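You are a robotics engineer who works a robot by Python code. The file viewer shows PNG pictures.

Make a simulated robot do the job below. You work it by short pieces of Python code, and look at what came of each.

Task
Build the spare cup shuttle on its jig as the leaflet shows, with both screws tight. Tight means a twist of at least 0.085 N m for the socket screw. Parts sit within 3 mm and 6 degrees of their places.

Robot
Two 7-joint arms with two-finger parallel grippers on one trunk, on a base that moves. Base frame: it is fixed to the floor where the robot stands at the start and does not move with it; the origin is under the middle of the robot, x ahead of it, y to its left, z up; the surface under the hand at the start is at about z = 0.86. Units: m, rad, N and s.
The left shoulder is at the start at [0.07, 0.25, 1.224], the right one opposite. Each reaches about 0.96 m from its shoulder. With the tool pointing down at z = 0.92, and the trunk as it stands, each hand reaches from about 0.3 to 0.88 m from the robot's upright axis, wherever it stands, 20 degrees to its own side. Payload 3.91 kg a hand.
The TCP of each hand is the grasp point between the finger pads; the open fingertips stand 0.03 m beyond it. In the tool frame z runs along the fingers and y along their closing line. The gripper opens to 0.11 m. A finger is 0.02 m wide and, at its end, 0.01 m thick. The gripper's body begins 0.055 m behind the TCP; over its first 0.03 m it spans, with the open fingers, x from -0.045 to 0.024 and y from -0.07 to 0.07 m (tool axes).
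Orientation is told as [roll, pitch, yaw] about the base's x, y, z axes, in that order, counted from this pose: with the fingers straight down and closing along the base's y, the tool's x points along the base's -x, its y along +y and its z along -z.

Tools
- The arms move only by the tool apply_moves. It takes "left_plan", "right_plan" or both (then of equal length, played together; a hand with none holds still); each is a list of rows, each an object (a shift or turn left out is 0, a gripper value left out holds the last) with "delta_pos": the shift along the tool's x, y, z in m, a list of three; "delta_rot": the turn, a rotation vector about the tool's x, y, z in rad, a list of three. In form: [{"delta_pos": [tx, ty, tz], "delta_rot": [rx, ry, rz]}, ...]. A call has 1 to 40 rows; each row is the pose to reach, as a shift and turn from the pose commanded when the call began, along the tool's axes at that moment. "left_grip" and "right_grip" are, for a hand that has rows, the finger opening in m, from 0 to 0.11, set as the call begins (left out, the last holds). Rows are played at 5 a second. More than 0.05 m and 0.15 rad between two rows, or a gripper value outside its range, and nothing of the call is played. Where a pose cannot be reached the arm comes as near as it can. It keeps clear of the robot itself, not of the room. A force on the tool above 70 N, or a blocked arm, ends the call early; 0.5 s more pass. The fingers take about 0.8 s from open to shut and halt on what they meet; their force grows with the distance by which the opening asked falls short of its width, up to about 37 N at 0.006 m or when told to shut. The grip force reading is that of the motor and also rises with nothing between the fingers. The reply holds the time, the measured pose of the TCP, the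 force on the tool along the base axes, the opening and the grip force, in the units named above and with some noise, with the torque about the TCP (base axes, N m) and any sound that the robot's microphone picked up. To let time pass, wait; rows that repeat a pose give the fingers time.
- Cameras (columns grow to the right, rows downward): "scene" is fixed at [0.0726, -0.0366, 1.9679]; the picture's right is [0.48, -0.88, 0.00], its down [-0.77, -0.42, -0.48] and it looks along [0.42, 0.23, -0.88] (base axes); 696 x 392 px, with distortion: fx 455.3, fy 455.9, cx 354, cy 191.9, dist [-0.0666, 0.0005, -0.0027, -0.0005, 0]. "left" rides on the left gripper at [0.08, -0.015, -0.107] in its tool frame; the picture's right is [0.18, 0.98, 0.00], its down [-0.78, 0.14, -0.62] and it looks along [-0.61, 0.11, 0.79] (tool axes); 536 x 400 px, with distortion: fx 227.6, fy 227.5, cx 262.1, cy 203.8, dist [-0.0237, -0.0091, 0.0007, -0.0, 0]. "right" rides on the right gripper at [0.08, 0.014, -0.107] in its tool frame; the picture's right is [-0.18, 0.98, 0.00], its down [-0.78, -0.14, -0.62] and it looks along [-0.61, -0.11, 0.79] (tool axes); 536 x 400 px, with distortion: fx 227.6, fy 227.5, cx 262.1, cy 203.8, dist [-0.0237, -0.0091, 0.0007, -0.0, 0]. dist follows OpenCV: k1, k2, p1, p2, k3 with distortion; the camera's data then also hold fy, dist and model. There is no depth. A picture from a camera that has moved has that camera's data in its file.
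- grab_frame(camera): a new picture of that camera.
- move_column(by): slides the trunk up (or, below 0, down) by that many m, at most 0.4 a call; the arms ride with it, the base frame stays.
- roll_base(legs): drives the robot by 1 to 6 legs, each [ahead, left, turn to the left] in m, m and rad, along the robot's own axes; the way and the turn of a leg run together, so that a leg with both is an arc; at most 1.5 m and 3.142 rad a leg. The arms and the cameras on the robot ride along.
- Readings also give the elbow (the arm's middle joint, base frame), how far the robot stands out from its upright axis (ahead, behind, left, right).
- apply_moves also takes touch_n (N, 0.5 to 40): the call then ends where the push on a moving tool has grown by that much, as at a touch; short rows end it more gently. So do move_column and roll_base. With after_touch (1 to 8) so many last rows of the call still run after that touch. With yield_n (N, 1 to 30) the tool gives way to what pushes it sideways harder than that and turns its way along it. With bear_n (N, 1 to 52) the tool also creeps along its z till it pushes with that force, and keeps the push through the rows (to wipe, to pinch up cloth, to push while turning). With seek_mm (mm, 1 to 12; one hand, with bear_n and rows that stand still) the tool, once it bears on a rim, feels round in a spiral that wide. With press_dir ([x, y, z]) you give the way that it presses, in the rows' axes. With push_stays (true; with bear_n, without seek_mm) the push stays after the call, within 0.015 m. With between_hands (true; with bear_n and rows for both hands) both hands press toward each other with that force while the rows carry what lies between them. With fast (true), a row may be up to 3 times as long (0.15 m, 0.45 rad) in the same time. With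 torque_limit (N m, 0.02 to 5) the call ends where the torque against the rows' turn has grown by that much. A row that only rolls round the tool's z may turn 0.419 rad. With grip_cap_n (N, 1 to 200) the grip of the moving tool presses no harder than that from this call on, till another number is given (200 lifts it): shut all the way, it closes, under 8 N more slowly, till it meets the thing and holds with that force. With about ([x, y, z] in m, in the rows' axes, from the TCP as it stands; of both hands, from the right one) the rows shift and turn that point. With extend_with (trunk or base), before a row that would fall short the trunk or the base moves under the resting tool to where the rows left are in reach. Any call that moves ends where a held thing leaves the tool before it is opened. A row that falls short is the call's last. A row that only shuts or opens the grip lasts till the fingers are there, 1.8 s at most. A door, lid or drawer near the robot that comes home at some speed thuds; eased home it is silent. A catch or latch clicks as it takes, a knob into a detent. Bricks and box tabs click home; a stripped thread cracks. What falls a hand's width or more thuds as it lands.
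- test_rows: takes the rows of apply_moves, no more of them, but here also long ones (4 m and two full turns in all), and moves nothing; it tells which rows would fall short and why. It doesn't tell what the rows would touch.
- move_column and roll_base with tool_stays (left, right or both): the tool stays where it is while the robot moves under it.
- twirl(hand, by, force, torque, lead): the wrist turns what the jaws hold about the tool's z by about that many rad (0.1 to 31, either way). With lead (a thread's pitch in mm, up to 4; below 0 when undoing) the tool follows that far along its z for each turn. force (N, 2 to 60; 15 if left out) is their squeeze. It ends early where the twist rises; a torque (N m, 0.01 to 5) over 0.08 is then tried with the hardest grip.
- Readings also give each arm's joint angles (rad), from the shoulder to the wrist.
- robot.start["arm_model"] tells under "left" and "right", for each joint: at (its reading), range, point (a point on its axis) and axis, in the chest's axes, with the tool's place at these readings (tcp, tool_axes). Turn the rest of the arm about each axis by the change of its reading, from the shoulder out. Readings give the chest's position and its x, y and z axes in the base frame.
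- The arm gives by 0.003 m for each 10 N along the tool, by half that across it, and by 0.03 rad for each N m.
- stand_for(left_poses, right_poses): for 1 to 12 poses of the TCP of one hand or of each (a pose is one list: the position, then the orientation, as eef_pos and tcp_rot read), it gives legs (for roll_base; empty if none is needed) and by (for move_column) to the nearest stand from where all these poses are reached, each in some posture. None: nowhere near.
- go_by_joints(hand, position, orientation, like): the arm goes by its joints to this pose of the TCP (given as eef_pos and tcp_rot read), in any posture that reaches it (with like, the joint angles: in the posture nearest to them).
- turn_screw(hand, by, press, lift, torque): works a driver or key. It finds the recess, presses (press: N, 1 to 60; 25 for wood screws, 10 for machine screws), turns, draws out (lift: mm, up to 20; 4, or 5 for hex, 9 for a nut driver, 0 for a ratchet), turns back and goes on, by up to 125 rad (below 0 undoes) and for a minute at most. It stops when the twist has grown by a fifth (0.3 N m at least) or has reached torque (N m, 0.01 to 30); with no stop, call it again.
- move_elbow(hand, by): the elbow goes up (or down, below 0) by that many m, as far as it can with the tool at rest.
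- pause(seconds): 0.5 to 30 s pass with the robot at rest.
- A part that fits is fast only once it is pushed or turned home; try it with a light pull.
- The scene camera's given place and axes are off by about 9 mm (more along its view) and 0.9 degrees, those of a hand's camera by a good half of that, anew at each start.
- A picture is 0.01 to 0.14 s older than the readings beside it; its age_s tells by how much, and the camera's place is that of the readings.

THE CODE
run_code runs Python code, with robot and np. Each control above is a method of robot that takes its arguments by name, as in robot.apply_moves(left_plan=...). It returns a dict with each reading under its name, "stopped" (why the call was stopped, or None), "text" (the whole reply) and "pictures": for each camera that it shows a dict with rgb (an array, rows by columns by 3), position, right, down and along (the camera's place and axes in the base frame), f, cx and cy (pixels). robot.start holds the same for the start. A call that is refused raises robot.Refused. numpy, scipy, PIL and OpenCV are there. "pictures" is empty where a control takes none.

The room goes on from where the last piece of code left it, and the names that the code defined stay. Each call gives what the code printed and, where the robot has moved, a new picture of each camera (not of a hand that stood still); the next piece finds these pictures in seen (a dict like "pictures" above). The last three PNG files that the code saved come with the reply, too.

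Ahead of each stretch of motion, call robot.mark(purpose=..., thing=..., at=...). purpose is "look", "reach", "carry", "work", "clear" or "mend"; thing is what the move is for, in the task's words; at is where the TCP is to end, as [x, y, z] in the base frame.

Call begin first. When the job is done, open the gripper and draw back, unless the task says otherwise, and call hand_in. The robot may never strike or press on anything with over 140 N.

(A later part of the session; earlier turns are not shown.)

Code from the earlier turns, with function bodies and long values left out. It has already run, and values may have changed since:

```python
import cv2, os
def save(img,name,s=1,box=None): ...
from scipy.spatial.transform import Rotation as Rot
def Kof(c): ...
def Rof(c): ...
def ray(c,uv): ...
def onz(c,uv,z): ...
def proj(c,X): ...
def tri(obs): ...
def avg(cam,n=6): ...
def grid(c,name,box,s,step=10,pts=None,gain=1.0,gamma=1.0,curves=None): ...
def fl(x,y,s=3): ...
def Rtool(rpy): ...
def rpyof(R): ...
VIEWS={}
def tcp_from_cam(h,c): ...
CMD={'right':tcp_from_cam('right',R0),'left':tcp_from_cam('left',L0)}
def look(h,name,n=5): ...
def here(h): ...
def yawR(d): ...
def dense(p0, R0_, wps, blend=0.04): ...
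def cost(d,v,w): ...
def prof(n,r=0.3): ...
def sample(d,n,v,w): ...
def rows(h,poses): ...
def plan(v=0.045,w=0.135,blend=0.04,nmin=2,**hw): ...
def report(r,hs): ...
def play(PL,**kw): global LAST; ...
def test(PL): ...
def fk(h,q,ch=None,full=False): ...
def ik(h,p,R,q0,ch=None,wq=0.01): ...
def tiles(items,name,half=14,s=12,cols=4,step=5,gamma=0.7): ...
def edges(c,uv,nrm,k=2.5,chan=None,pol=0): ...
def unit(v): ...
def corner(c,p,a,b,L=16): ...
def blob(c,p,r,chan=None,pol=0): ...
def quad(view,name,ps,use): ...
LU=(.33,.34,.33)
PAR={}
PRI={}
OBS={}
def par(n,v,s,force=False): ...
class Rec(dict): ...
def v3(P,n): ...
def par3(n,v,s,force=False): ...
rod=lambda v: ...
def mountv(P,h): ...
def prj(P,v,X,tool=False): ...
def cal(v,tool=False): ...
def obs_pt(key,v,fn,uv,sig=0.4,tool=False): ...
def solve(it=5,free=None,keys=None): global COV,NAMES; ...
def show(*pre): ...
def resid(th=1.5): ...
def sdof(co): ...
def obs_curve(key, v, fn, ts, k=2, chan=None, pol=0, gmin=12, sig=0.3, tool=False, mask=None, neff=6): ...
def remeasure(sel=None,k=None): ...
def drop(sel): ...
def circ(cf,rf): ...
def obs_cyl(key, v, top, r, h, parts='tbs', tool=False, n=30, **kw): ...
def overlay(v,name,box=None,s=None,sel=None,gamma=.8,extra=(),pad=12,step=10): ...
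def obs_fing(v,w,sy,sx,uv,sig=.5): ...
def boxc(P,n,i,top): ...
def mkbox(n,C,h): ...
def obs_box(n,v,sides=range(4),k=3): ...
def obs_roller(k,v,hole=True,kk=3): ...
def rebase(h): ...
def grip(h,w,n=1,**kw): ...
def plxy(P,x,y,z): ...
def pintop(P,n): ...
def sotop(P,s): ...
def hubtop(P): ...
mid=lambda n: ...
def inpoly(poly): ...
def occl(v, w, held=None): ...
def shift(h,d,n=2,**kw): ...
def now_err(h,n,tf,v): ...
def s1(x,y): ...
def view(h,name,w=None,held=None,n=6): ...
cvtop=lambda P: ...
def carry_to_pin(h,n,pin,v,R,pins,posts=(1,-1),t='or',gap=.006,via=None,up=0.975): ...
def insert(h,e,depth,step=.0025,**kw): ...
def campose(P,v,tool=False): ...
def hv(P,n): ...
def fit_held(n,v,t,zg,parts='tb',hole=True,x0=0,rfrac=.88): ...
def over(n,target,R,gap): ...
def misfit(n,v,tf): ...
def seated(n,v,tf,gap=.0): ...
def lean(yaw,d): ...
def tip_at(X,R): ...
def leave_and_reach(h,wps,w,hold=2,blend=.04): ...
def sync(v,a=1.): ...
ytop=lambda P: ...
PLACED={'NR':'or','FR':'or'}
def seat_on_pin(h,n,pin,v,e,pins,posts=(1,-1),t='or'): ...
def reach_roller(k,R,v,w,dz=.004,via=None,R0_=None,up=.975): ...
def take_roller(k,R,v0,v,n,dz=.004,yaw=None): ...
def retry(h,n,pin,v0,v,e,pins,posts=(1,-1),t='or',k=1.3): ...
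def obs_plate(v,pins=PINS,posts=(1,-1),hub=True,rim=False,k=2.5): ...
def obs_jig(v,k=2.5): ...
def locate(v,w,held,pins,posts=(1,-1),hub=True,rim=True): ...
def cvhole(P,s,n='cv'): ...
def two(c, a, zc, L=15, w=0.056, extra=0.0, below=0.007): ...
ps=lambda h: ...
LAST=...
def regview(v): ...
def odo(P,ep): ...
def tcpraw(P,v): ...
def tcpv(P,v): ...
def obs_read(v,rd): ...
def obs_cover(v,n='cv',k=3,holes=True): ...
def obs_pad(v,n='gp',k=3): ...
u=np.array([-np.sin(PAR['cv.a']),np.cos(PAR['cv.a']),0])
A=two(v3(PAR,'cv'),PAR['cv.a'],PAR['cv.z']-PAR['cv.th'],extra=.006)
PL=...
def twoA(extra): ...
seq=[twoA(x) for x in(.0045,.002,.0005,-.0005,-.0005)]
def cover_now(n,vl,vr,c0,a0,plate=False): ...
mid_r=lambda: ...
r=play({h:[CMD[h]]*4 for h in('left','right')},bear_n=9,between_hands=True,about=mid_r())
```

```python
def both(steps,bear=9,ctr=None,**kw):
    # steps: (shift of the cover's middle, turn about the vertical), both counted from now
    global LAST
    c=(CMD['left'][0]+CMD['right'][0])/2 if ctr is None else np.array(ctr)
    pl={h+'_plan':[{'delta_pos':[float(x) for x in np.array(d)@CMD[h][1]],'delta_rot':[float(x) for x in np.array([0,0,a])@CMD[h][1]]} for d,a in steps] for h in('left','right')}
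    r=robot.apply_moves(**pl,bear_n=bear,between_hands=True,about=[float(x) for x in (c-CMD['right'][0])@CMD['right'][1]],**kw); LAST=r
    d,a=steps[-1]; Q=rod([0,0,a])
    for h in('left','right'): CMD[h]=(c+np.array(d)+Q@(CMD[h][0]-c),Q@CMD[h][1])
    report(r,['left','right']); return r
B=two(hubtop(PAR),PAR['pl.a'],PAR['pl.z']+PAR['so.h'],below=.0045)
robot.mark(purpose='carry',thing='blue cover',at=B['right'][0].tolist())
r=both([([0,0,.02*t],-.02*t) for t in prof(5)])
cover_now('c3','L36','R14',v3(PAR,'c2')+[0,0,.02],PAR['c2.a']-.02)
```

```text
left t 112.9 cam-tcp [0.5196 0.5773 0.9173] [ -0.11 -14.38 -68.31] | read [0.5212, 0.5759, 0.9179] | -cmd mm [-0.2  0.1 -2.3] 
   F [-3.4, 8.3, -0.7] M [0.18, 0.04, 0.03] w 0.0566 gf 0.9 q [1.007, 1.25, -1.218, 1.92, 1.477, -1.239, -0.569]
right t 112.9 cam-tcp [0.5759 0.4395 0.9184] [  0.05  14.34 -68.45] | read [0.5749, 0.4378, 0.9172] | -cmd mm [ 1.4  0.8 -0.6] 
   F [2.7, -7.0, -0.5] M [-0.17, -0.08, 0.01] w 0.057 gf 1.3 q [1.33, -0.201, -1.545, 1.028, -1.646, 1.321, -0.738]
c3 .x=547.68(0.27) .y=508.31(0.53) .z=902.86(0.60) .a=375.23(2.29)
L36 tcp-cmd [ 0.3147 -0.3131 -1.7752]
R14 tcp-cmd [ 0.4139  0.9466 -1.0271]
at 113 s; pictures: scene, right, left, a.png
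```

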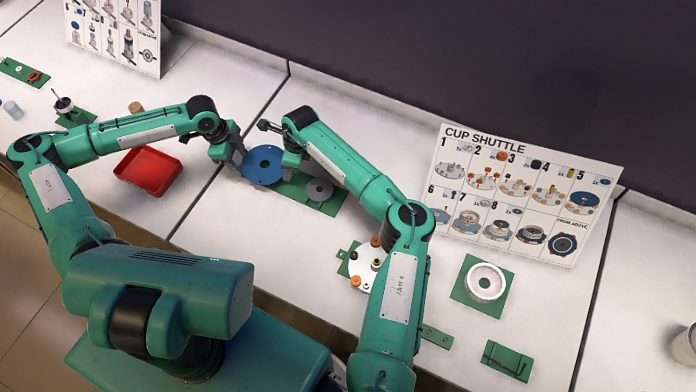

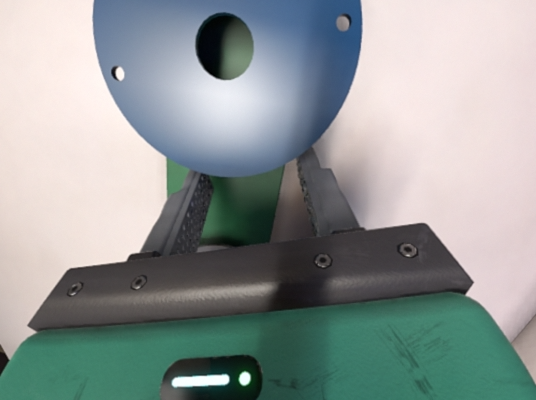

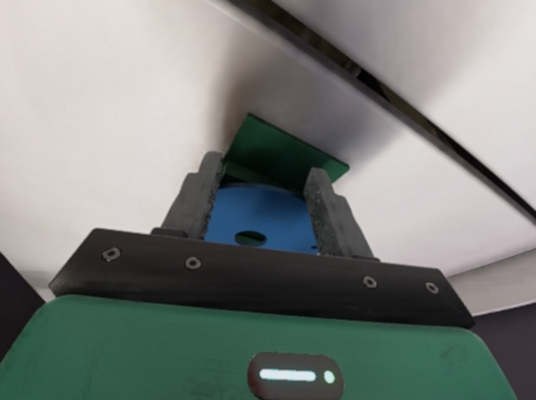

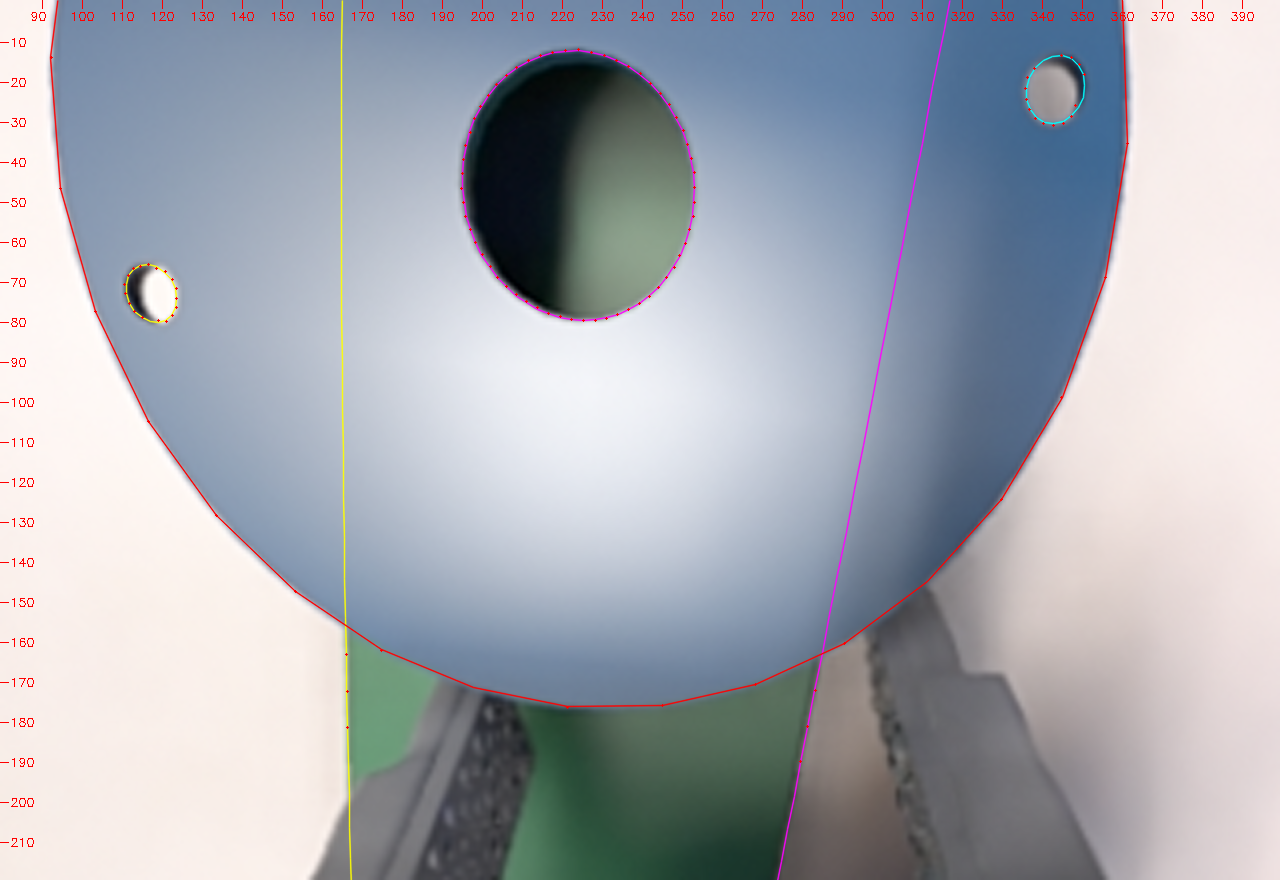

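```python
c0=v3(PAR,'c3'); c1=hubtop(PAR)+[0,0,.005+PAR['cv.th']]; da=PAR['pl.a']-PAR['c3.a']
D=dense(c0,np.eye(3),[([c0[0]-.012,c0[1]-.035,.95],None),([c1[0],c1[1]+.004,.958],rod([0,0,da])),(c1,rod([0,0,da]))],blend=.03)
sm=sample(D,34,.02,.1)
steps=[(p-c0,Rot.from_matrix(R).as_rotvec()[2]) for p,R in sm]
print(np.array([np.r_[p-c1] for p,R in sm[-8:]])*1e3)
PL={h:[(c0+d+rod([0,0,a])@(CMD[h][0]-c0),rod([0,0,a])@CMD[h][1]) for d,a in steps] for h in('left','right')}
def hide_cover(v,c,keep=False):
    m=np.zeros(VIEWS[v]['rgb'].shape[:2],np.uint8); t=np.linspace(0,6.28,90)
    X=np.vstack([np.array(c)+np.c_[.0675*np.cos(t),.0675*np.sin(t),0*t+z] for z in(0,-.0045)])
    cv2.fillConvexPoly(m,cv2.convexHull(np.clip(prj(PAR,v,X),-2000,2000).round().astype(np.int32)),1); return m>0
if 'every row' in test(PL)['text']:
    r=both(steps+[steps[-1]],ctr=c0)
    view('left','L37'); view('right','R15')
    save(R15['rgb'],'a.png',3.5,(40,0,440,260))
```

```text
[[ 5.5355 24.2127 31.5181]
 [ 2.4529 12.5874 29.0189]
 [ 0.4563  4.5127 22.9862]
 [ 0.      1.8529 15.0092]
 [ 0.      1.0408  8.4307]
 [ 0.      0.4613  3.7363]
 [ 0.      0.1143  0.9261]
 [ 0.      0.      0.    ]]
[34, 34] every row is in reach
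left t 120.4 cam-tcp [0.4302 0.1391 0.9412] [  0.08 -14.67 -87.49] | read [0.4325, 0.1386, 0.9419] | -cmd mm [ -1.5 -38.5  -1.1] 
   F [-0.7, -0.3, 0.2] M [-0.01, -0.04, 0.01] w 0.0561 gf 0.1 q [1.114, 0.302, -1.375, 1.993, 1.161, -1.529, 0.079]
right t 120.4 cam-tcp [0.4355 0.0615 0.9426] [ -0.06  15.06 -87.32] | read [0.4342, 0.0608, 0.9421] | -cmd mm [-3.  32.7  0.9] 
   F [-0.4, 0.1, -0.3] M [-0.02, 0.01, 0.01] w 0.0566 gf 0.0 q [1.264, 0.873, -1.511, 2.217, -1.765, 1.297, -0.288]
at 120 s; pictures: scene, right, left, a.png
```

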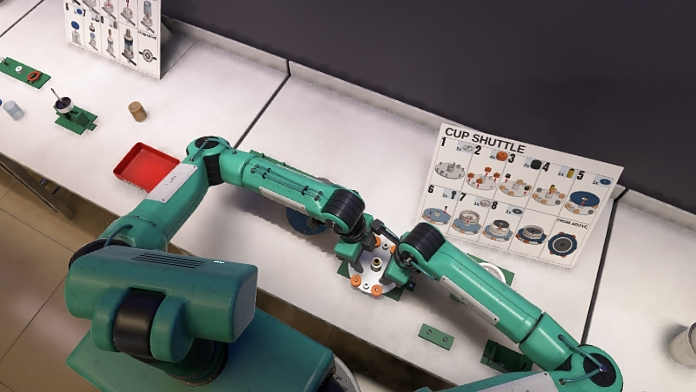

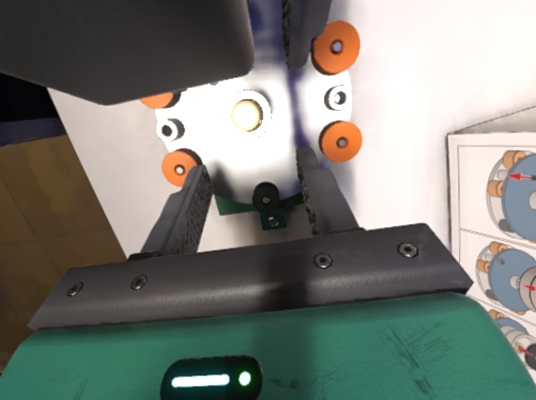

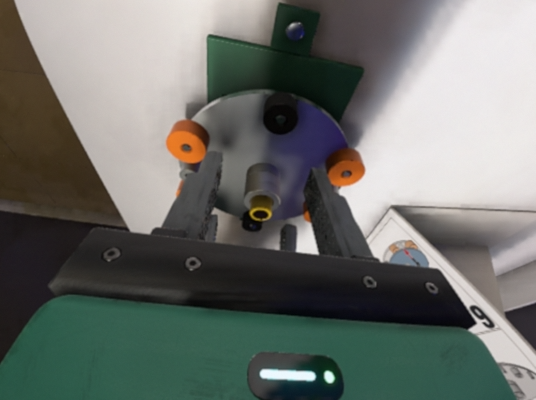

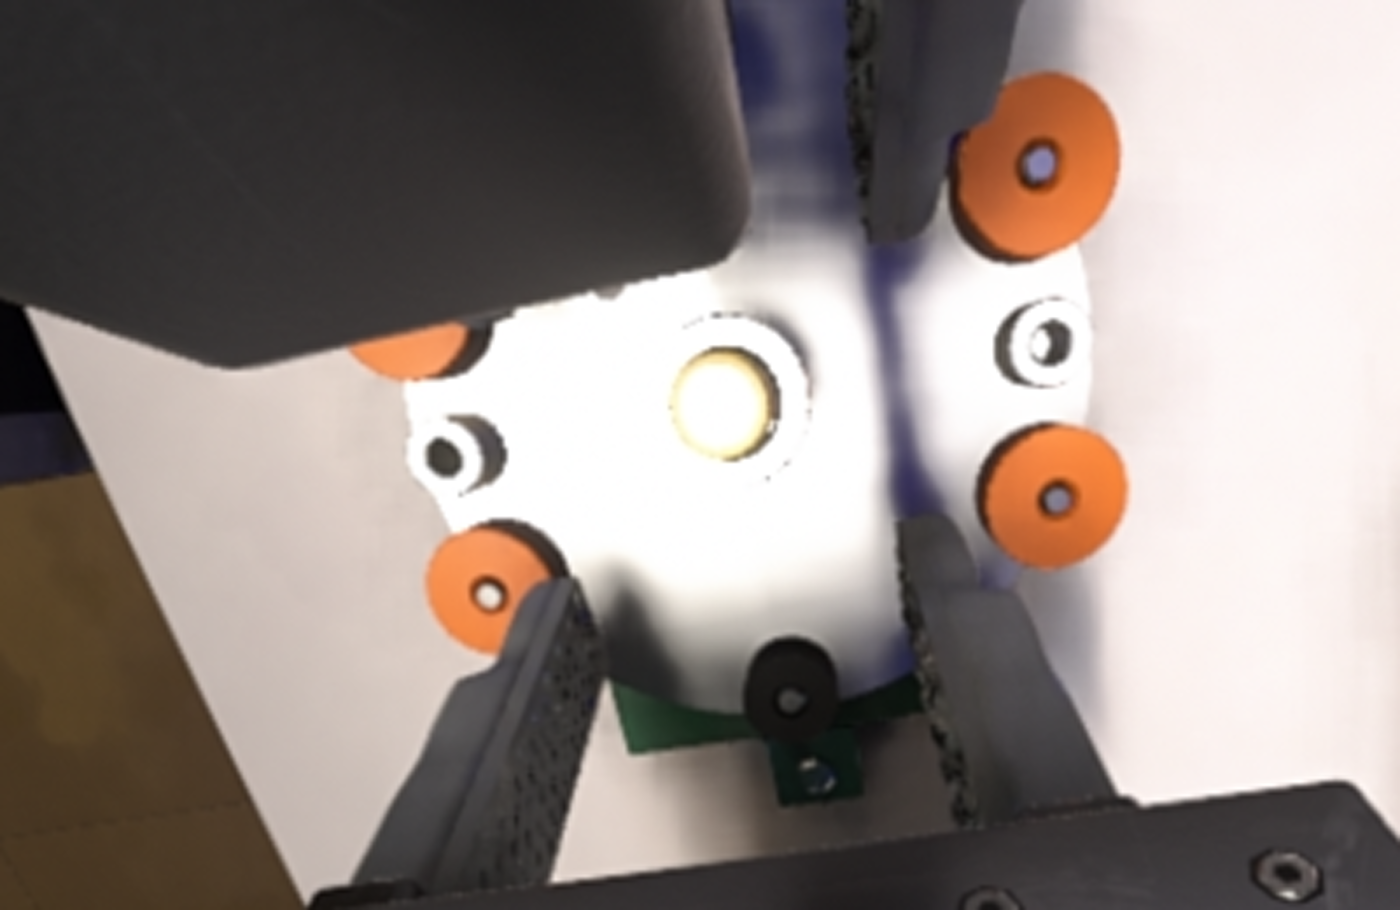

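```python
print(LAST['text'])
look('scene','S3',8); grid(S3,'a.png',(225,130,430,310),6,gamma=.7)
print(onz(cal('S0'),(309,214),.865))
```

```text
time_s: 120.4
left_eef_pos: [0.4325, 0.1386, 0.9419]
left_tcp_rot: [0.002, -0.259, -1.526]
left_force: [-0.7, -0.3, 0.2]
left_moment: [-0.01, -0.04, 0.01]
left_grip_width: 0.0561
left_grasp_force: 0.1
left_joint angles: [1.114, 0.302, -1.375, 1.993, 1.161, -1.529, 0.079]
left_elbow: [0.4217, 0.5508, 1.054]
right_eef_pos: [0.4342, 0.0608, 0.9421]
right_tcp_rot: [-0.002, 0.262, -1.525]
right_force: [-0.4, 0.1, -0.3]
right_moment: [-0.02, 0.01, 0.01]
right_grip_width: 0.0566
right_grasp_force: 0.0
right_joint angles: [1.264, 0.873, -1.511, 2.217, -1.765, 1.297, -0.288]
right_elbow: [0.3284, -0.343, 1.1396]
left joints allow a turn about the tool's z of: [3.142, -3.142]
right joints allow a turn about the tool's z of: [3.316, -2.618]
trunk travel left (down, up): [-0.659, 0.281]
robot x, y, heading: [0.0015, 0.2015, -0.001]
stands out: [0.499, 0.29, 0.416, 0.615]
chest position: [0.0031, 0.1991, 1.2229]
chest axes: [[1.0, -0.0001, -0.0037], [0.0001, 1.0, 0.0009], [0.0037, -0.0009, 1.0]]
[0.4885 0.3306 0.865 ]
at 120 s; pictures: a.png
```

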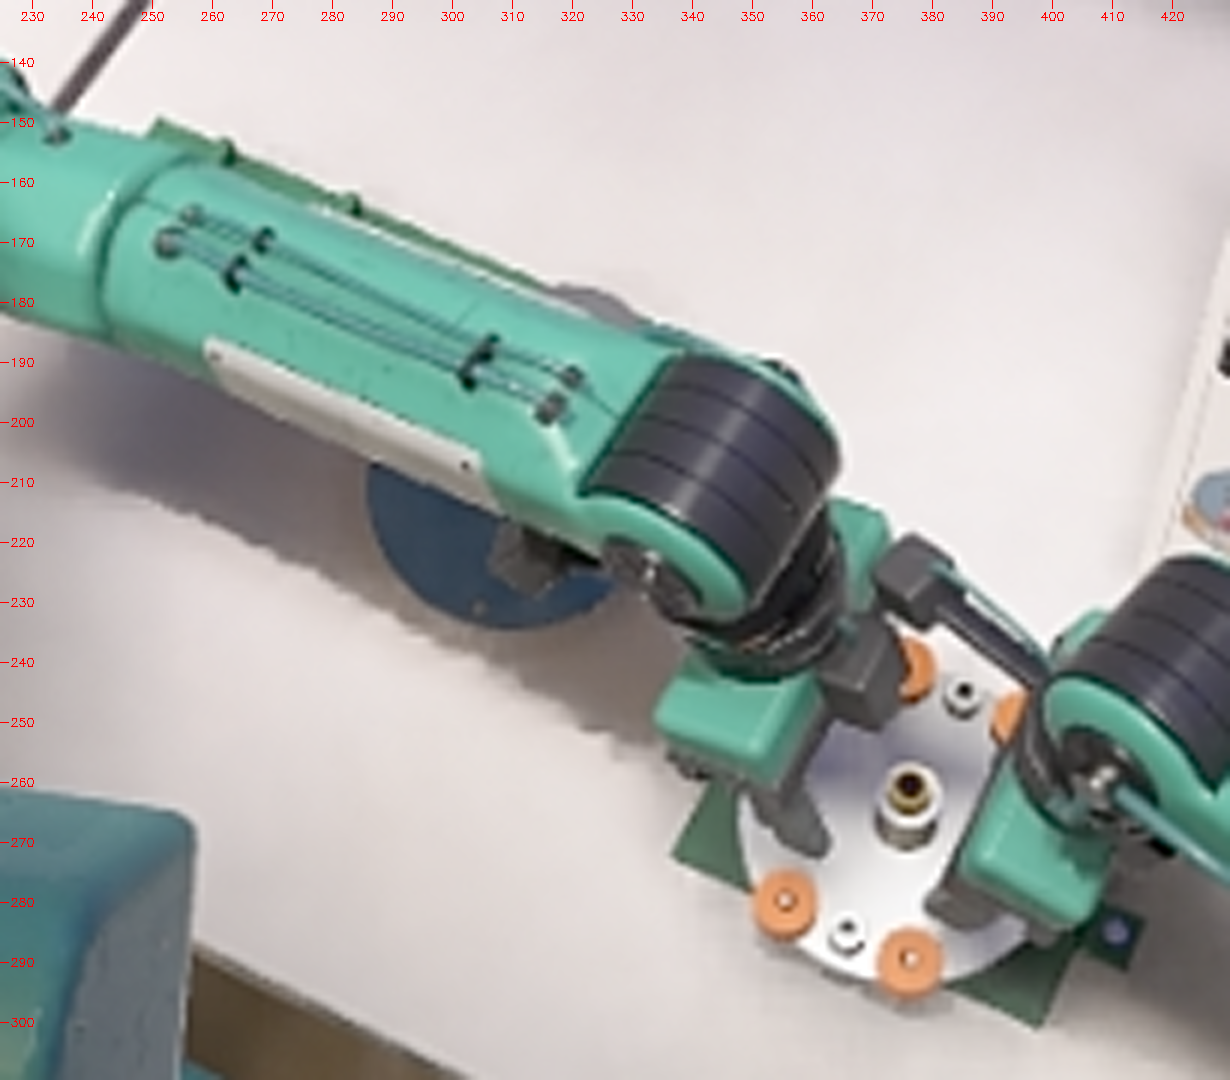

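```python
locate('L37',.056,None,[]); sync('L37'); sync('R15')
CMD['left']=(CMD['left'][0],lean(-87.45,15)); CMD['right']=(CMD['right'][0],lean(-87.35,-15))
robot.mark(purpose='mend',thing='blue cover',at=[.485,.365,.99])
pl,pr=CMD['left'][0],CMD['right'][0]
PL=plan(left=[(pl+[0,.025,.05],CMD['left'][1]),([.485,.365,.99],yawR(-87))],right=[(pr+[0,-.025,.05],CMD['right'][1])],blend=.04)
if 'every row' in test(PL)['text']:
    play(PL); view('left','L38'); look('scene','S4',6)
    grid(L38,'a.png',(130,10,450,250),4,step=20,gamma=.7)
    grid(S4,'b.png',(265,150,375,250),9,gamma=.7)
```

```text
[9, 9] every row is in reach
left t 123.4 cam-tcp [0.4848 0.3654 0.9889] [  0.04   0.18 -87.03] | read [0.4849, 0.3654, 0.9891] | -cmd mm [-0.2  0.4 -1.1] 
   F [-0.6, 0.6, -0.1] M [0.04, 0.04, 0.03] w 0.0561 gf 0.0 q [1.22, 0.752, -1.278, 2.093, 1.368, -1.737, -0.234]
right t 123.4 cam-tcp [0.4339 0.0397 0.9932] [ -0.09  15.01 -87.32] | read [0.4338, 0.0391, 0.9925] | -cmd mm [-1.1  2.9  0.9] 
   F [0.3, 0.0, -0.5] M [-0.02, -0.01, 0.02] w 0.0566 gf 0.1 q [1.333, 0.944, -1.442, 2.257, -1.639, 1.361, -0.325]
at 123 s; pictures: scene, right, left, a.png, b.png
```

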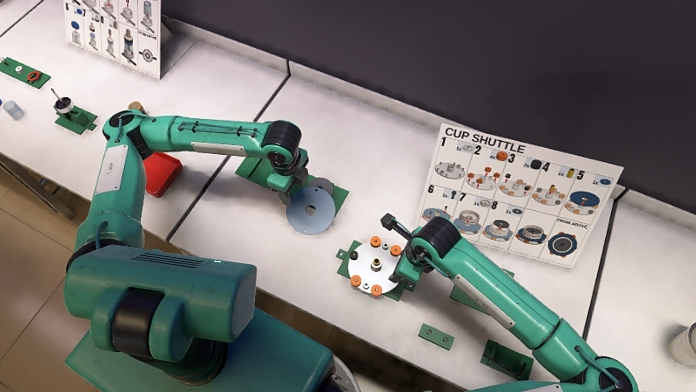

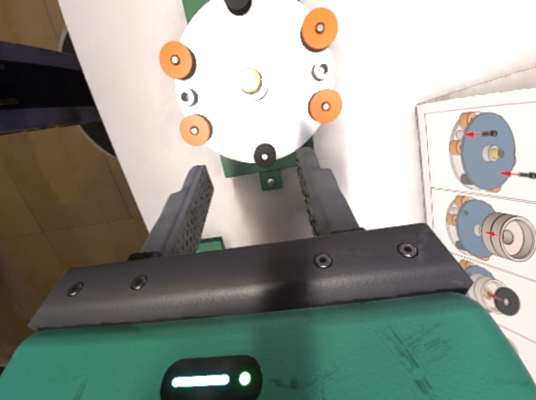

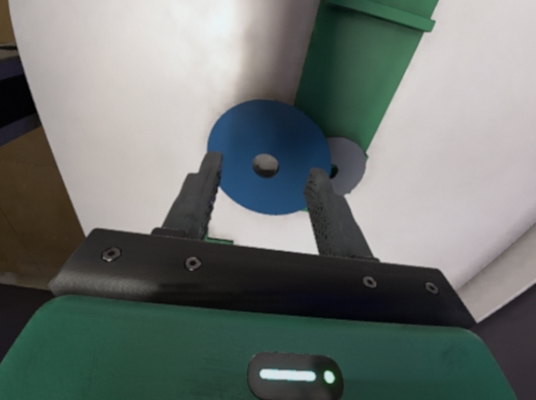

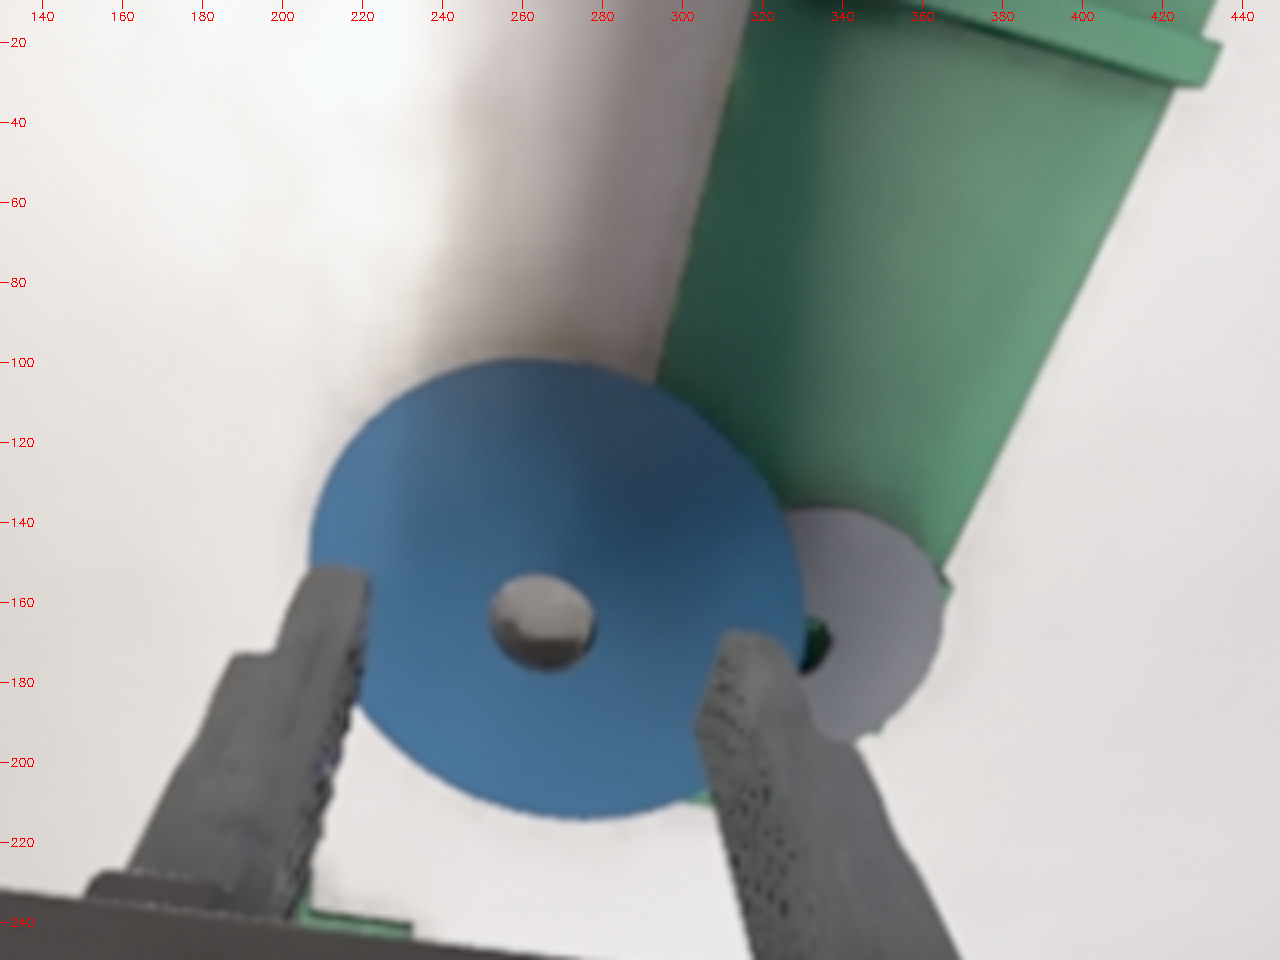

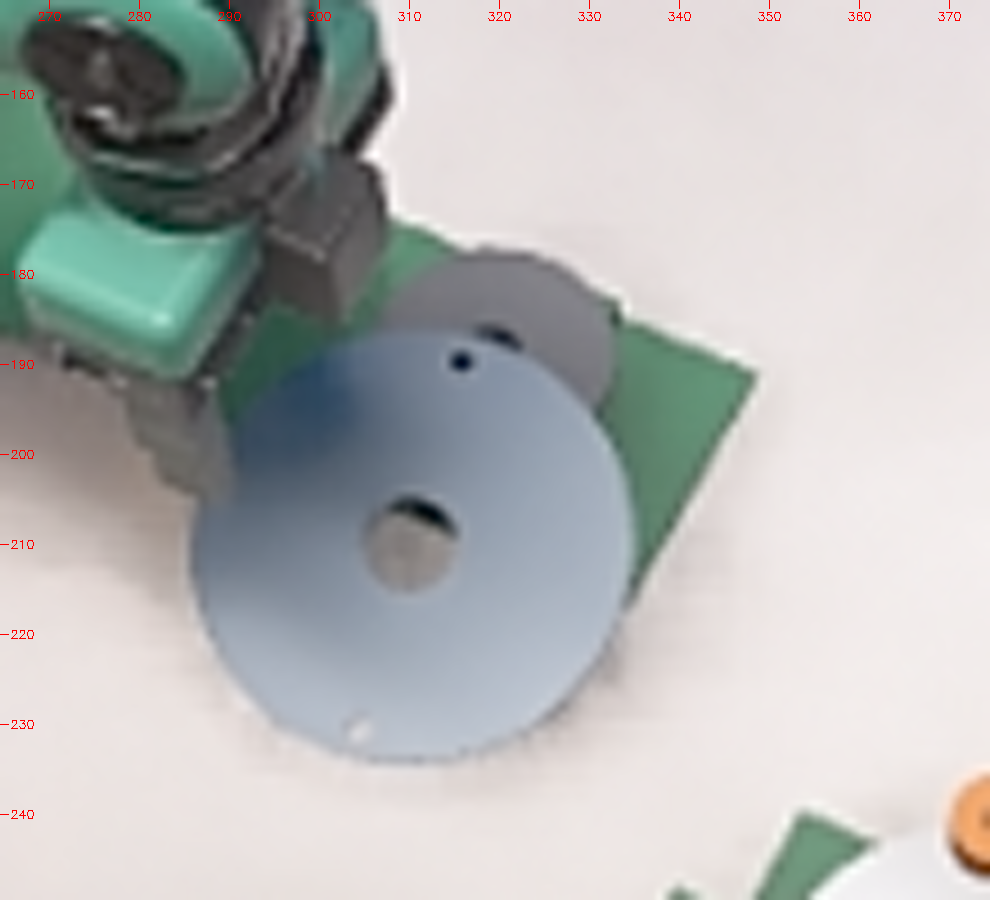

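```python
def cvR(P,n): return rod([P[n+'.tx'],P[n+'.ty'],0])@rod([0,0,P[n+'.a']])
def cvcirc(n,cx,rf,z): return lambda P,t: v3(P,n)+np.c_[cx(P)+rf(P)*np.cos(t),rf(P)*np.sin(t),0*t+z(P)]@cvR(P,n).T
def newcover(n,c,a,tx=0,ty=0,st=.02,sp=.004):
    par3(n,c,sp,True); par(n+'.a',a,.04,True); par(n+'.tx',tx,st,True); par(n+'.ty',ty,st,True)
def obs_cover2(v,n,k=3,holes=True):
    regview(v); d=(campose(PAR,v)[0]-v3(PAR,n))@cvR(PAR,n); az=np.arctan2(d[1],d[0]); al=np.arccos(min(1,PAR['cv.r']/np.hypot(d[0],d[1]))); Z=lambda P:0
    obs_curve((n,'t'),v,cvcirc(n,Z,lambda P:P['cv.r'],Z),np.linspace(az+al,az+2*np.pi-al,70),k=k,gmin=14,neff=8)
    if al>.3: obs_curve((n,'b'),v,cvcirc(n,Z,lambda P:P['cv.r'],lambda P:-P['cv.th']),np.linspace(az-al,az+al,40),k=k,gmin=14)
    obs_curve((n,'i'),v,cvcirc(n,Z,lambda P:P['cv.ri'],Z),np.linspace(0,6.28,50),k=min(k,2.5),gmin=10)
    if holes:
        for s in(1,-1): obs_curve((n,'h',s),v,cvcirc(n,lambda P,s=s:s*P['cv.d'],lambda P:P['cv.rh'],Z),np.linspace(0,6.28,20),k=min(k,2),gmin=8,neff=3)
obs_box('lm','L38')
X,_=tri([(cal('S4'),(310,209.9)),(cal('L38'),(265.3,165))]); print(X,_)
newcover('c4',X,.2,0,-.23,.1)
for s,uv in((1,(315.8,189.7)),(-1,(304.5,230.2))): obs_pt(('c4h',s),'S4',lambda P,s=s:v3(P,'c4')+cvR(P,'c4')@[s*P['cv.d'],0,0],uv,.3)
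for v in['S4','L38']: obs_cover2(v,'c4',4,False)
for k in(3,2,1.5): solve(2,keys=lambda k:k[0] in('S4','L38'),free=lambda a:a.startswith('c4.')); remeasure(lambda a:a[1][0]=='c4',k=k)
solve(2); show('c4','lm','tz','f','odo1'); overlay('L38','a.png',sel=lambda k:k[0]=='c4',extra=[prj(PAR,'L38',circ(lambda P:v3(P,'gp'),lambda P:P['gp.r'])(PAR,np.linspace(0,6.3,40)))])
print('lowest rim point above table',cvcirc('c4',lambda P:0,lambda P:P['cv.r'],lambda P:-P['cv.th'])(PAR,np.linspace(0,6.28,200))[:,2].min()-PAR['tz'])
def two2(c,Q,L=8,w=.044,extra=0.,below=.004):
    out={}; d=np.sqrt(PAR['cv.r']**2-(w/2+.0004)**2)+extra
    for h,s in(('left',1),('right',-1)):
        R=Q@lean(-90,s*L); X=np.array(c)+Q@[0,s*d,-PAR['cv.th']]
        out[h]=(X-R@[-s*.0098,0,PAR['f.z']-below],R)
    return out
def tips(p,R,w): return [np.array([p+R@[x,s*(w/2+y),PAR['f.z']] for x in(-.01,.01) for y in(0,.01)]) for s in(-1,1)]
print('touch before: lowest corner over table',[ (t[:,2].min()-PAR['tz'])*1e3 for t in tips(*tcpv(PAR,'R11'),.0563)],[t[t[:,2].argmin()] for t in tips(*tcpv(PAR,'R11'),.0563)])
print('left, no touch',[t[t[:,2].argmin()]-[0,0,PAR['tz']] for t in tips(*tcpv(PAR,'L33'),.0563)])
A=two2(v3(PAR,'c4'),cvR(PAR,'c4'))
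for h in A: print(h,A[h][0],[t[t[:,2].argmin()]-[0,0,PAR['tz']] for t in tips(*A[h],.044)])
```

```text
[0.4952 0.3299 0.8789] [array([ 0.1, -0.1]), array([-0.3, -0.2])]
c4 .x=494.82(0.29) .y=329.24(0.36) .z=878.87(0.71) .a=244.47(10.06) .tx=66.15(6.16) .ty=-246.56(7.66)
lm .x=550.70(0.20) .y=429.06(0.29) .hx=44.91(0.08) .hy=159.79(0.14) .a=46.52(0.96) .h=4.07(0.26)
tz =860.20(0.55)
f .z=28.20(0.82) .hw=9.57(0.12) .dy=0.28(0.22) .x=1.09(0.43)
odo1 .x=0.01(0.27) .y=0.03(0.50) .z=0.06(0.86)
lowest rim point above table -0.0021639588670595566
touch before: lowest corner over table [np.float64(7.076940862723813), np.float64(6.793861824539338)] [array([0.553 , 0.422 , 0.8673]), array([0.6141, 0.4476, 0.867 ])]
left, no touch [array([0.4897, 0.5735, 0.0078]), array([0.5509, 0.599 , 0.0077])]
left [0.4722 0.4008 0.8969] [array([0.4478, 0.401 , 0.0002]), array([0.4985, 0.4136, 0.0139])]
right [0.5086 0.2553 0.8962] [array([ 0.4871,  0.244 , -0.0005]), array([0.5378, 0.2566, 0.0132])]
at 123 s; pictures: a.png
```

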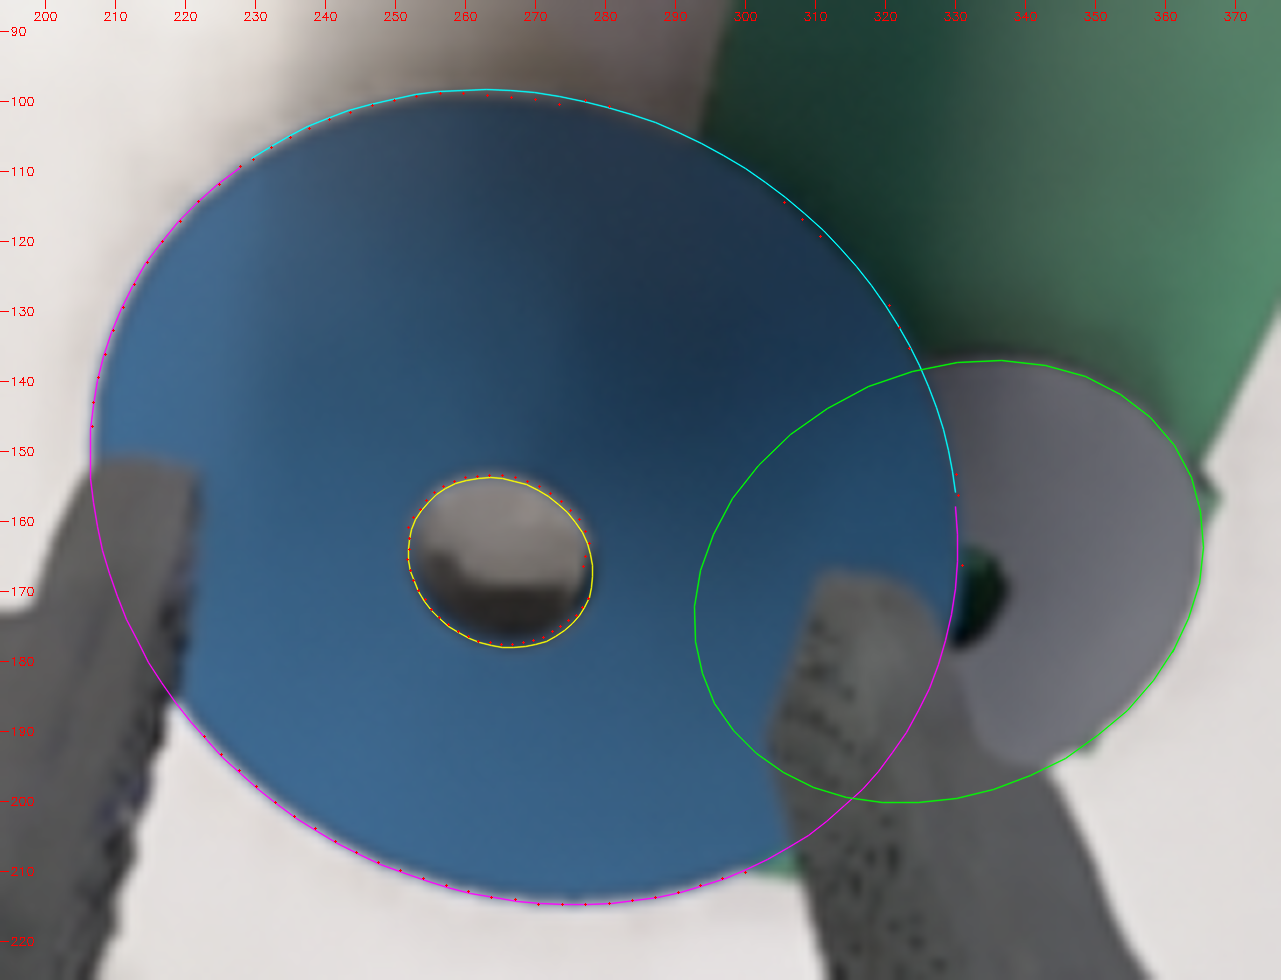

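```python
def low(P):
    n=cvR(P,'c4')[:,2]; return P['c4.z']-P['cv.th']*n[2]-P['cv.r']*np.hypot(n[0],n[1])
OBS[('g','c4low')]=lambda P:np.array([(low(P)-P['tz'])/.0003])
for v in['R4','R5','L4','L5','L6','R7']:
    d=campose(PAR,v)[0]-hubtop(PAR); az=np.arctan2(d[1],d[0])
    obs_curve('bore',v,circ(lambda P:hubtop(P)-[0,0,P['bore.d']],lambda P:P['bore.r']),np.linspace(az+np.pi-.9,az+np.pi+.9,15),k=2,chan=LU) if not PAR.update({'bore.d':.018}) else None
PRI['bore.r']=(.0079,.00015)
par3('yc',[0,0,.0105],[.0003,.0003,.003])
obs_cyl('yc','L37',lambda P:hubtop(P)+v3(P,'yc'),lambda P:P['ye.r'],lambda P:P['yc.z'],'t',n=14,k=2)
par('ye.rb',.0055,.001)
obs_cyl('ycb','L37',lambda P:hubtop(P)+v3(P,'yc'),lambda P:P['ye.rb'],lambda P:0,'T',n=14,k=2,chan=(1,0,0))
for v in['L8','L9','L27']: obs_cyl('yb',v,ytop,lambda P:P['ye.rb'],lambda P:0,'T',n=14,k=2,chan=(1,0,0))
solve(3); remeasure(lambda a:a[1][0] in('c4','yc','ycb','yb'),k=1.5); solve(2); show('c4','bore','yc','ye','gp')
overlay('L37','a.png',sel=lambda k:k[0] in('yc','ycb','hub'),s=12)
WW=.044
A=two2(v3(PAR,'c4'),cvR(PAR,'c4'),below=.003,extra=.006)
for h in A: print(h,A[h][0],[t[t[:,2].argmin()]-[0,0,PAR['tz']] for t in tips(*A[h],WW)])
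nz=cvR(PAR,'c4')[:,2]; uy=cvR(PAR,'c4')[:,1]
sync('L38'); view('right','R16'); locate('R16',.0566,None,[],posts=(),hub=False,rim=False); sync('R16')
PL=plan(left=[(A['left'][0]+uy*.012+nz*.07,A['left'][1]),(A['left'][0]+nz*.012,A['left'][1])],right=[(A['right'][0]-uy*.015+nz*.085,A['right'][1]),(A['right'][0]+nz*.012,A['right'][1])],blend=.05,v=.032)
test(PL); print([np.linalg.norm(a[0]-b[0]).round(3) for a,b in zip(PL['left'],PL['right'])]); print(np.array([p for p,R in PL['right']]))
```

```text
c4 .x=494.77(0.29) .y=329.36(0.36) .z=879.68(0.67) .a=247.26(9.96) .tx=68.42(6.23) .ty=-231.19(6.18)
bore .d=18.51(0.28) .r=7.97(0.12)
yc .x=-0.27(0.12) .y=-0.02(0.29) .z=11.19(0.25)
ye .r=7.70(0.04) .h=28.49(0.10) .rb=5.60(0.06)
gp .x=560.68(0.27) .y=340.73(0.39) .z=882.94(0.73) .r=37.61(0.14) .ri=9.52(0.11) .th=0.72(0.51)
left [0.4704 0.4066 0.8992] [array([0.4455, 0.4069, 0.003 ]), array([0.4964, 0.4196, 0.0159])]
right [0.5103 0.2495 0.8976] [array([0.4883, 0.2381, 0.0013]), array([0.5392, 0.2509, 0.0142])]
[12, 12] every row is in reach
[np.float64(0.327), np.float64(0.318), np.float64(0.302), np.float64(0.281), np.float64(0.259), np.float64(0.238), np.float64(0.216), np.float64(0.193), np.float64(0.175), np.float64(0.168), np.float64(0.163), np.float64(0.162)]
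[[0.435  0.0439 0.9919]
 [0.439  0.0564 0.9911]
 [0.4457 0.0772 0.9898]
 [0.4548 0.1055 0.9879]
 [0.4644 0.1354 0.986 ]
 [0.474  0.1653 0.9841]
 [0.4836 0.1951 0.9814]
 [0.4933 0.2224 0.97  ]
 [0.5007 0.2383 0.9465]
 [0.5045 0.2441 0.9258]
 [0.5068 0.2475 0.9134]
 [0.5075 0.2487 0.9093]]
at 123 s; pictures: scene, a.png
```

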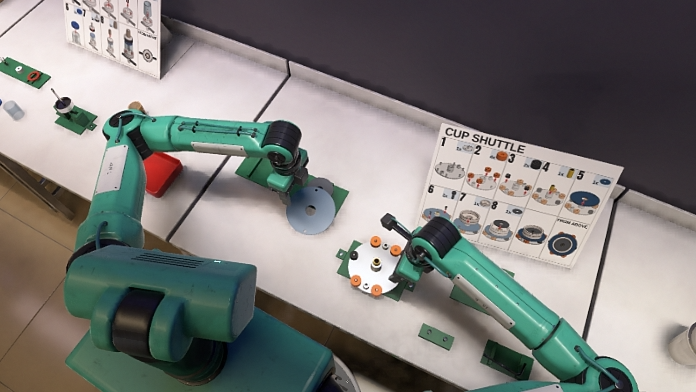

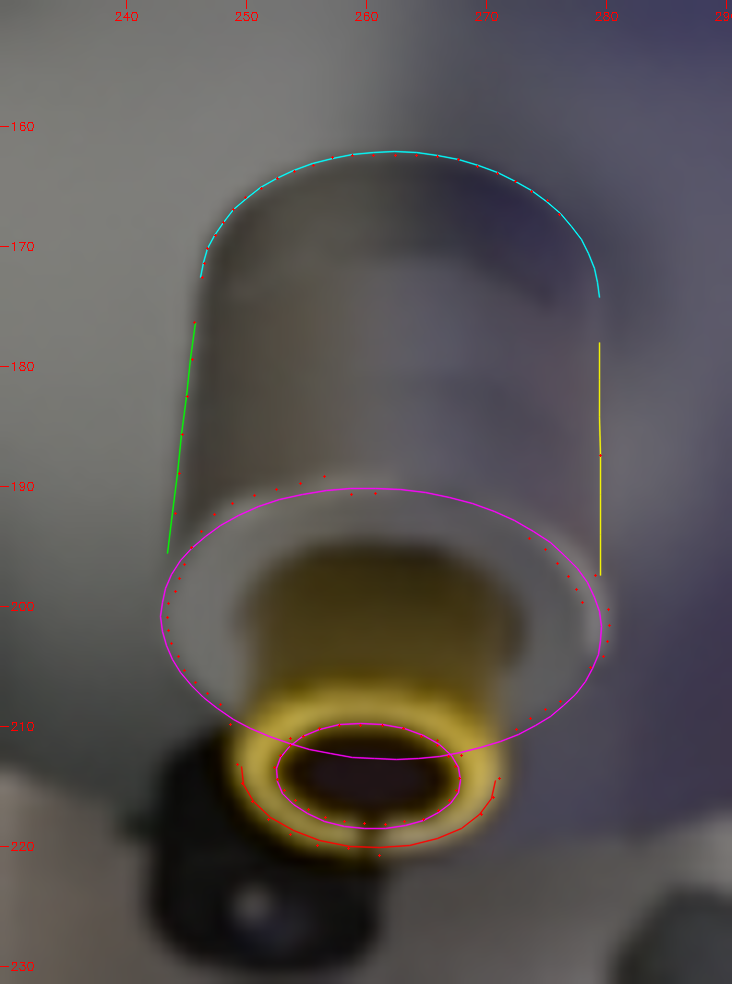

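```python
Rv=yawR(-85); tg=hubtop(PAR)+[0,0,PAR['yc.z']+PAR['f.z']]
robot.mark(purpose='work',thing='yellow cell (press home)',at=tg.tolist())
play(plan(right=[(tg+[0,-.012,.032],None),(tg+[0,0,.009],Rv)],v=.02,w=.07,blend=.02),right_grip=0.0)
r=play({'right':[(tg+[0,0,z],Rv) for z in np.arange(.006,-.0061,-.002)]+[(tg+[0,0,-.006],Rv)]},touch_n=25)
print(r['text'][-400:])
view('right','R17'); locate('R17',0,None,[],hub=False); print('tcp above hub top',(tcpv(PAR,'R17')[0]-hubtop(PAR))*1e3, PAR['f.z'])
```

```text
right t 125.2 cam-tcp [0.4374 0.1026 0.9657] [ -0.06   0.02 -85.2 ] | read [0.4358, 0.1028, 0.9655] | -cmd mm [ 1.6 -0.6  1.3] 
   F [0.2, 0.4, 0.2] M [0.01, 0.01, 0.01] w 0.0014 gf 0.1 q [1.391, 0.628, -1.574, 2.164, -1.752, 1.562, -0.115]
heard snap
right t 127.0 cam-tcp [0.4359 0.1038 0.9575] [ -0.12  -0.02 -85.31] | read [0.4361, 0.1024, 0.9552] | -cmd mm [0.1 0.6 8.1] 
   F [-3.5, -2.6, 18.7] M [-0.07, 0.1, -0.02] w 0.0 gf 28.5 q [1.375, 0.623, -1.583, 2.154, -1.772, 1.553, -0.119]
154, -1.772, 1.553, -0.119]
right_elbow: [0.4002, -0.264, 1.1564]
right joints allow a turn about the tool's z of: [3.316, -2.793]
trunk travel left (down, up): [-0.659, 0.281]
robot x, y, heading: [0.0014, 0.2014, -0.001]
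stands out: [0.541, 0.29, 0.587, 0.535]
chest position: [0.0029, 0.2011, 1.2233]
chest axes: [[1.0, -0.0003, -0.0023], [0.0003, 1.0, -0.0002], [0.0023, 0.0002, 1.0]]
heard: snap
tcp above hub top [-0.3484  0.3467 40.1183] 0.028171312586827243
at 127 s; pictures: scene, right
```

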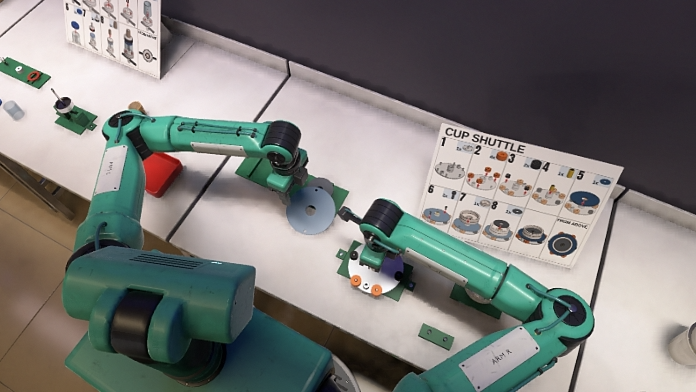

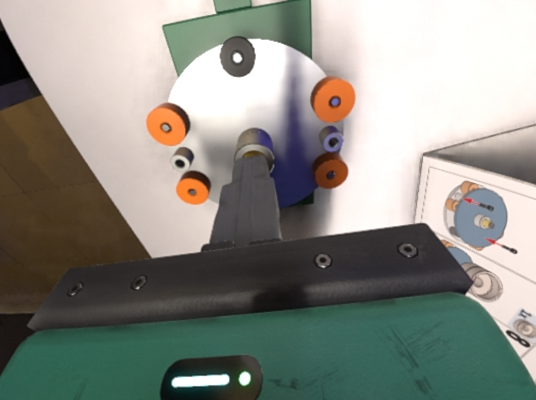

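```python
show(*['on'+n for n in PLACED],'or','bk','pin','so','f','tz')
for n,v,pin in[('h4','R7','NR'),('h1','L6','FR'),('h3','L11','FL'),('h2','L15','NL'),('g2','L20','R'),('g1','L25','L')]:
    print(n,PAR[n+'.z']); misfit(n,v,lambda P:pintop(P,pin)-[0,0,P['pin.h']])
tiles([(L7,(30,188)),(L37,(187,140)),(L37,(279,113)),(L10,(107,176)),(R17,(167,123)),(R17,(332,100))],'a.png',half=30,s=8,cols=3,step=10,gamma=.6)
```

```text
onNR .x=0.06(0.05) .y=0.18(0.07) .z=0.58(0.10)
onFR .x=-0.08(0.08) .y=-0.07(0.08) .z=0.66(0.12)
onFL .x=-0.20(0.07) .y=-0.14(0.04) .z=0.62(0.11)
onNL .x=0.16(0.06) .y=-0.20(0.05) .z=0.59(0.13)
onR .x=-0.00(0.10) .y=-0.18(0.13) .z=0.65(0.25)
onL .x=0.02(0.05) .y=0.19(0.07) .z=0.67(0.19)
or .h=12.71(0.07) .r=13.38(0.02)
bk .h=12.68(0.16) .r=10.32(0.03)
pin .a=57.48(0.06) .b=27.90(0.03) .c=60.83(0.08) .h=13.27(0.08) .r=2.91(0.02)
so .d=57.57(0.06) .h=14.26(0.05) .r=7.30(0.01) .ri=3.71(0.03)
f .z=28.17(0.81) .hw=9.57(0.12) .dy=0.28(0.22) .x=0.96(0.43)
tz =860.26(0.53)
h4 0.03439286984116889
target - held (mm) [-0.3   0.01 -0.37] +- [0.11 0.17 0.3 ]  tcp-cmd [-55.7 -29.8 -27.9]
h1 0.03459436985001114
target - held (mm) [-0.23 -0.06 -0.32] +- [0.12 0.17 0.3 ]  tcp-cmd [  10.2 -286.2  -67.6]
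h3 0.033166282315432984
target - held (mm) [ 0.11  0.22 -0.86] +- [0.13 0.19 0.23]  tcp-cmd [   6.7 -227.   -68.5]
h2 0.03311709923363133
target - held (mm) [-0.34 -0.1  -1.31] +- [0.15 0.17 0.28]  tcp-cmd [-106.6 -238.1  -68.1]
g2 0.03259352300536974
target - held (mm) [ 0.15  0.09 -0.56] +- [0.12 0.21 0.28]  tcp-cmd [ -46.3 -319.5  -69.3]
g1 0.031091191034509507
target - held (mm) [ 0.34  0.01 -0.21] +- [0.16 0.26 0.41]  tcp-cmd [ -51.7 -201.4  -71.2]
at 127 s; pictures: a.png
```

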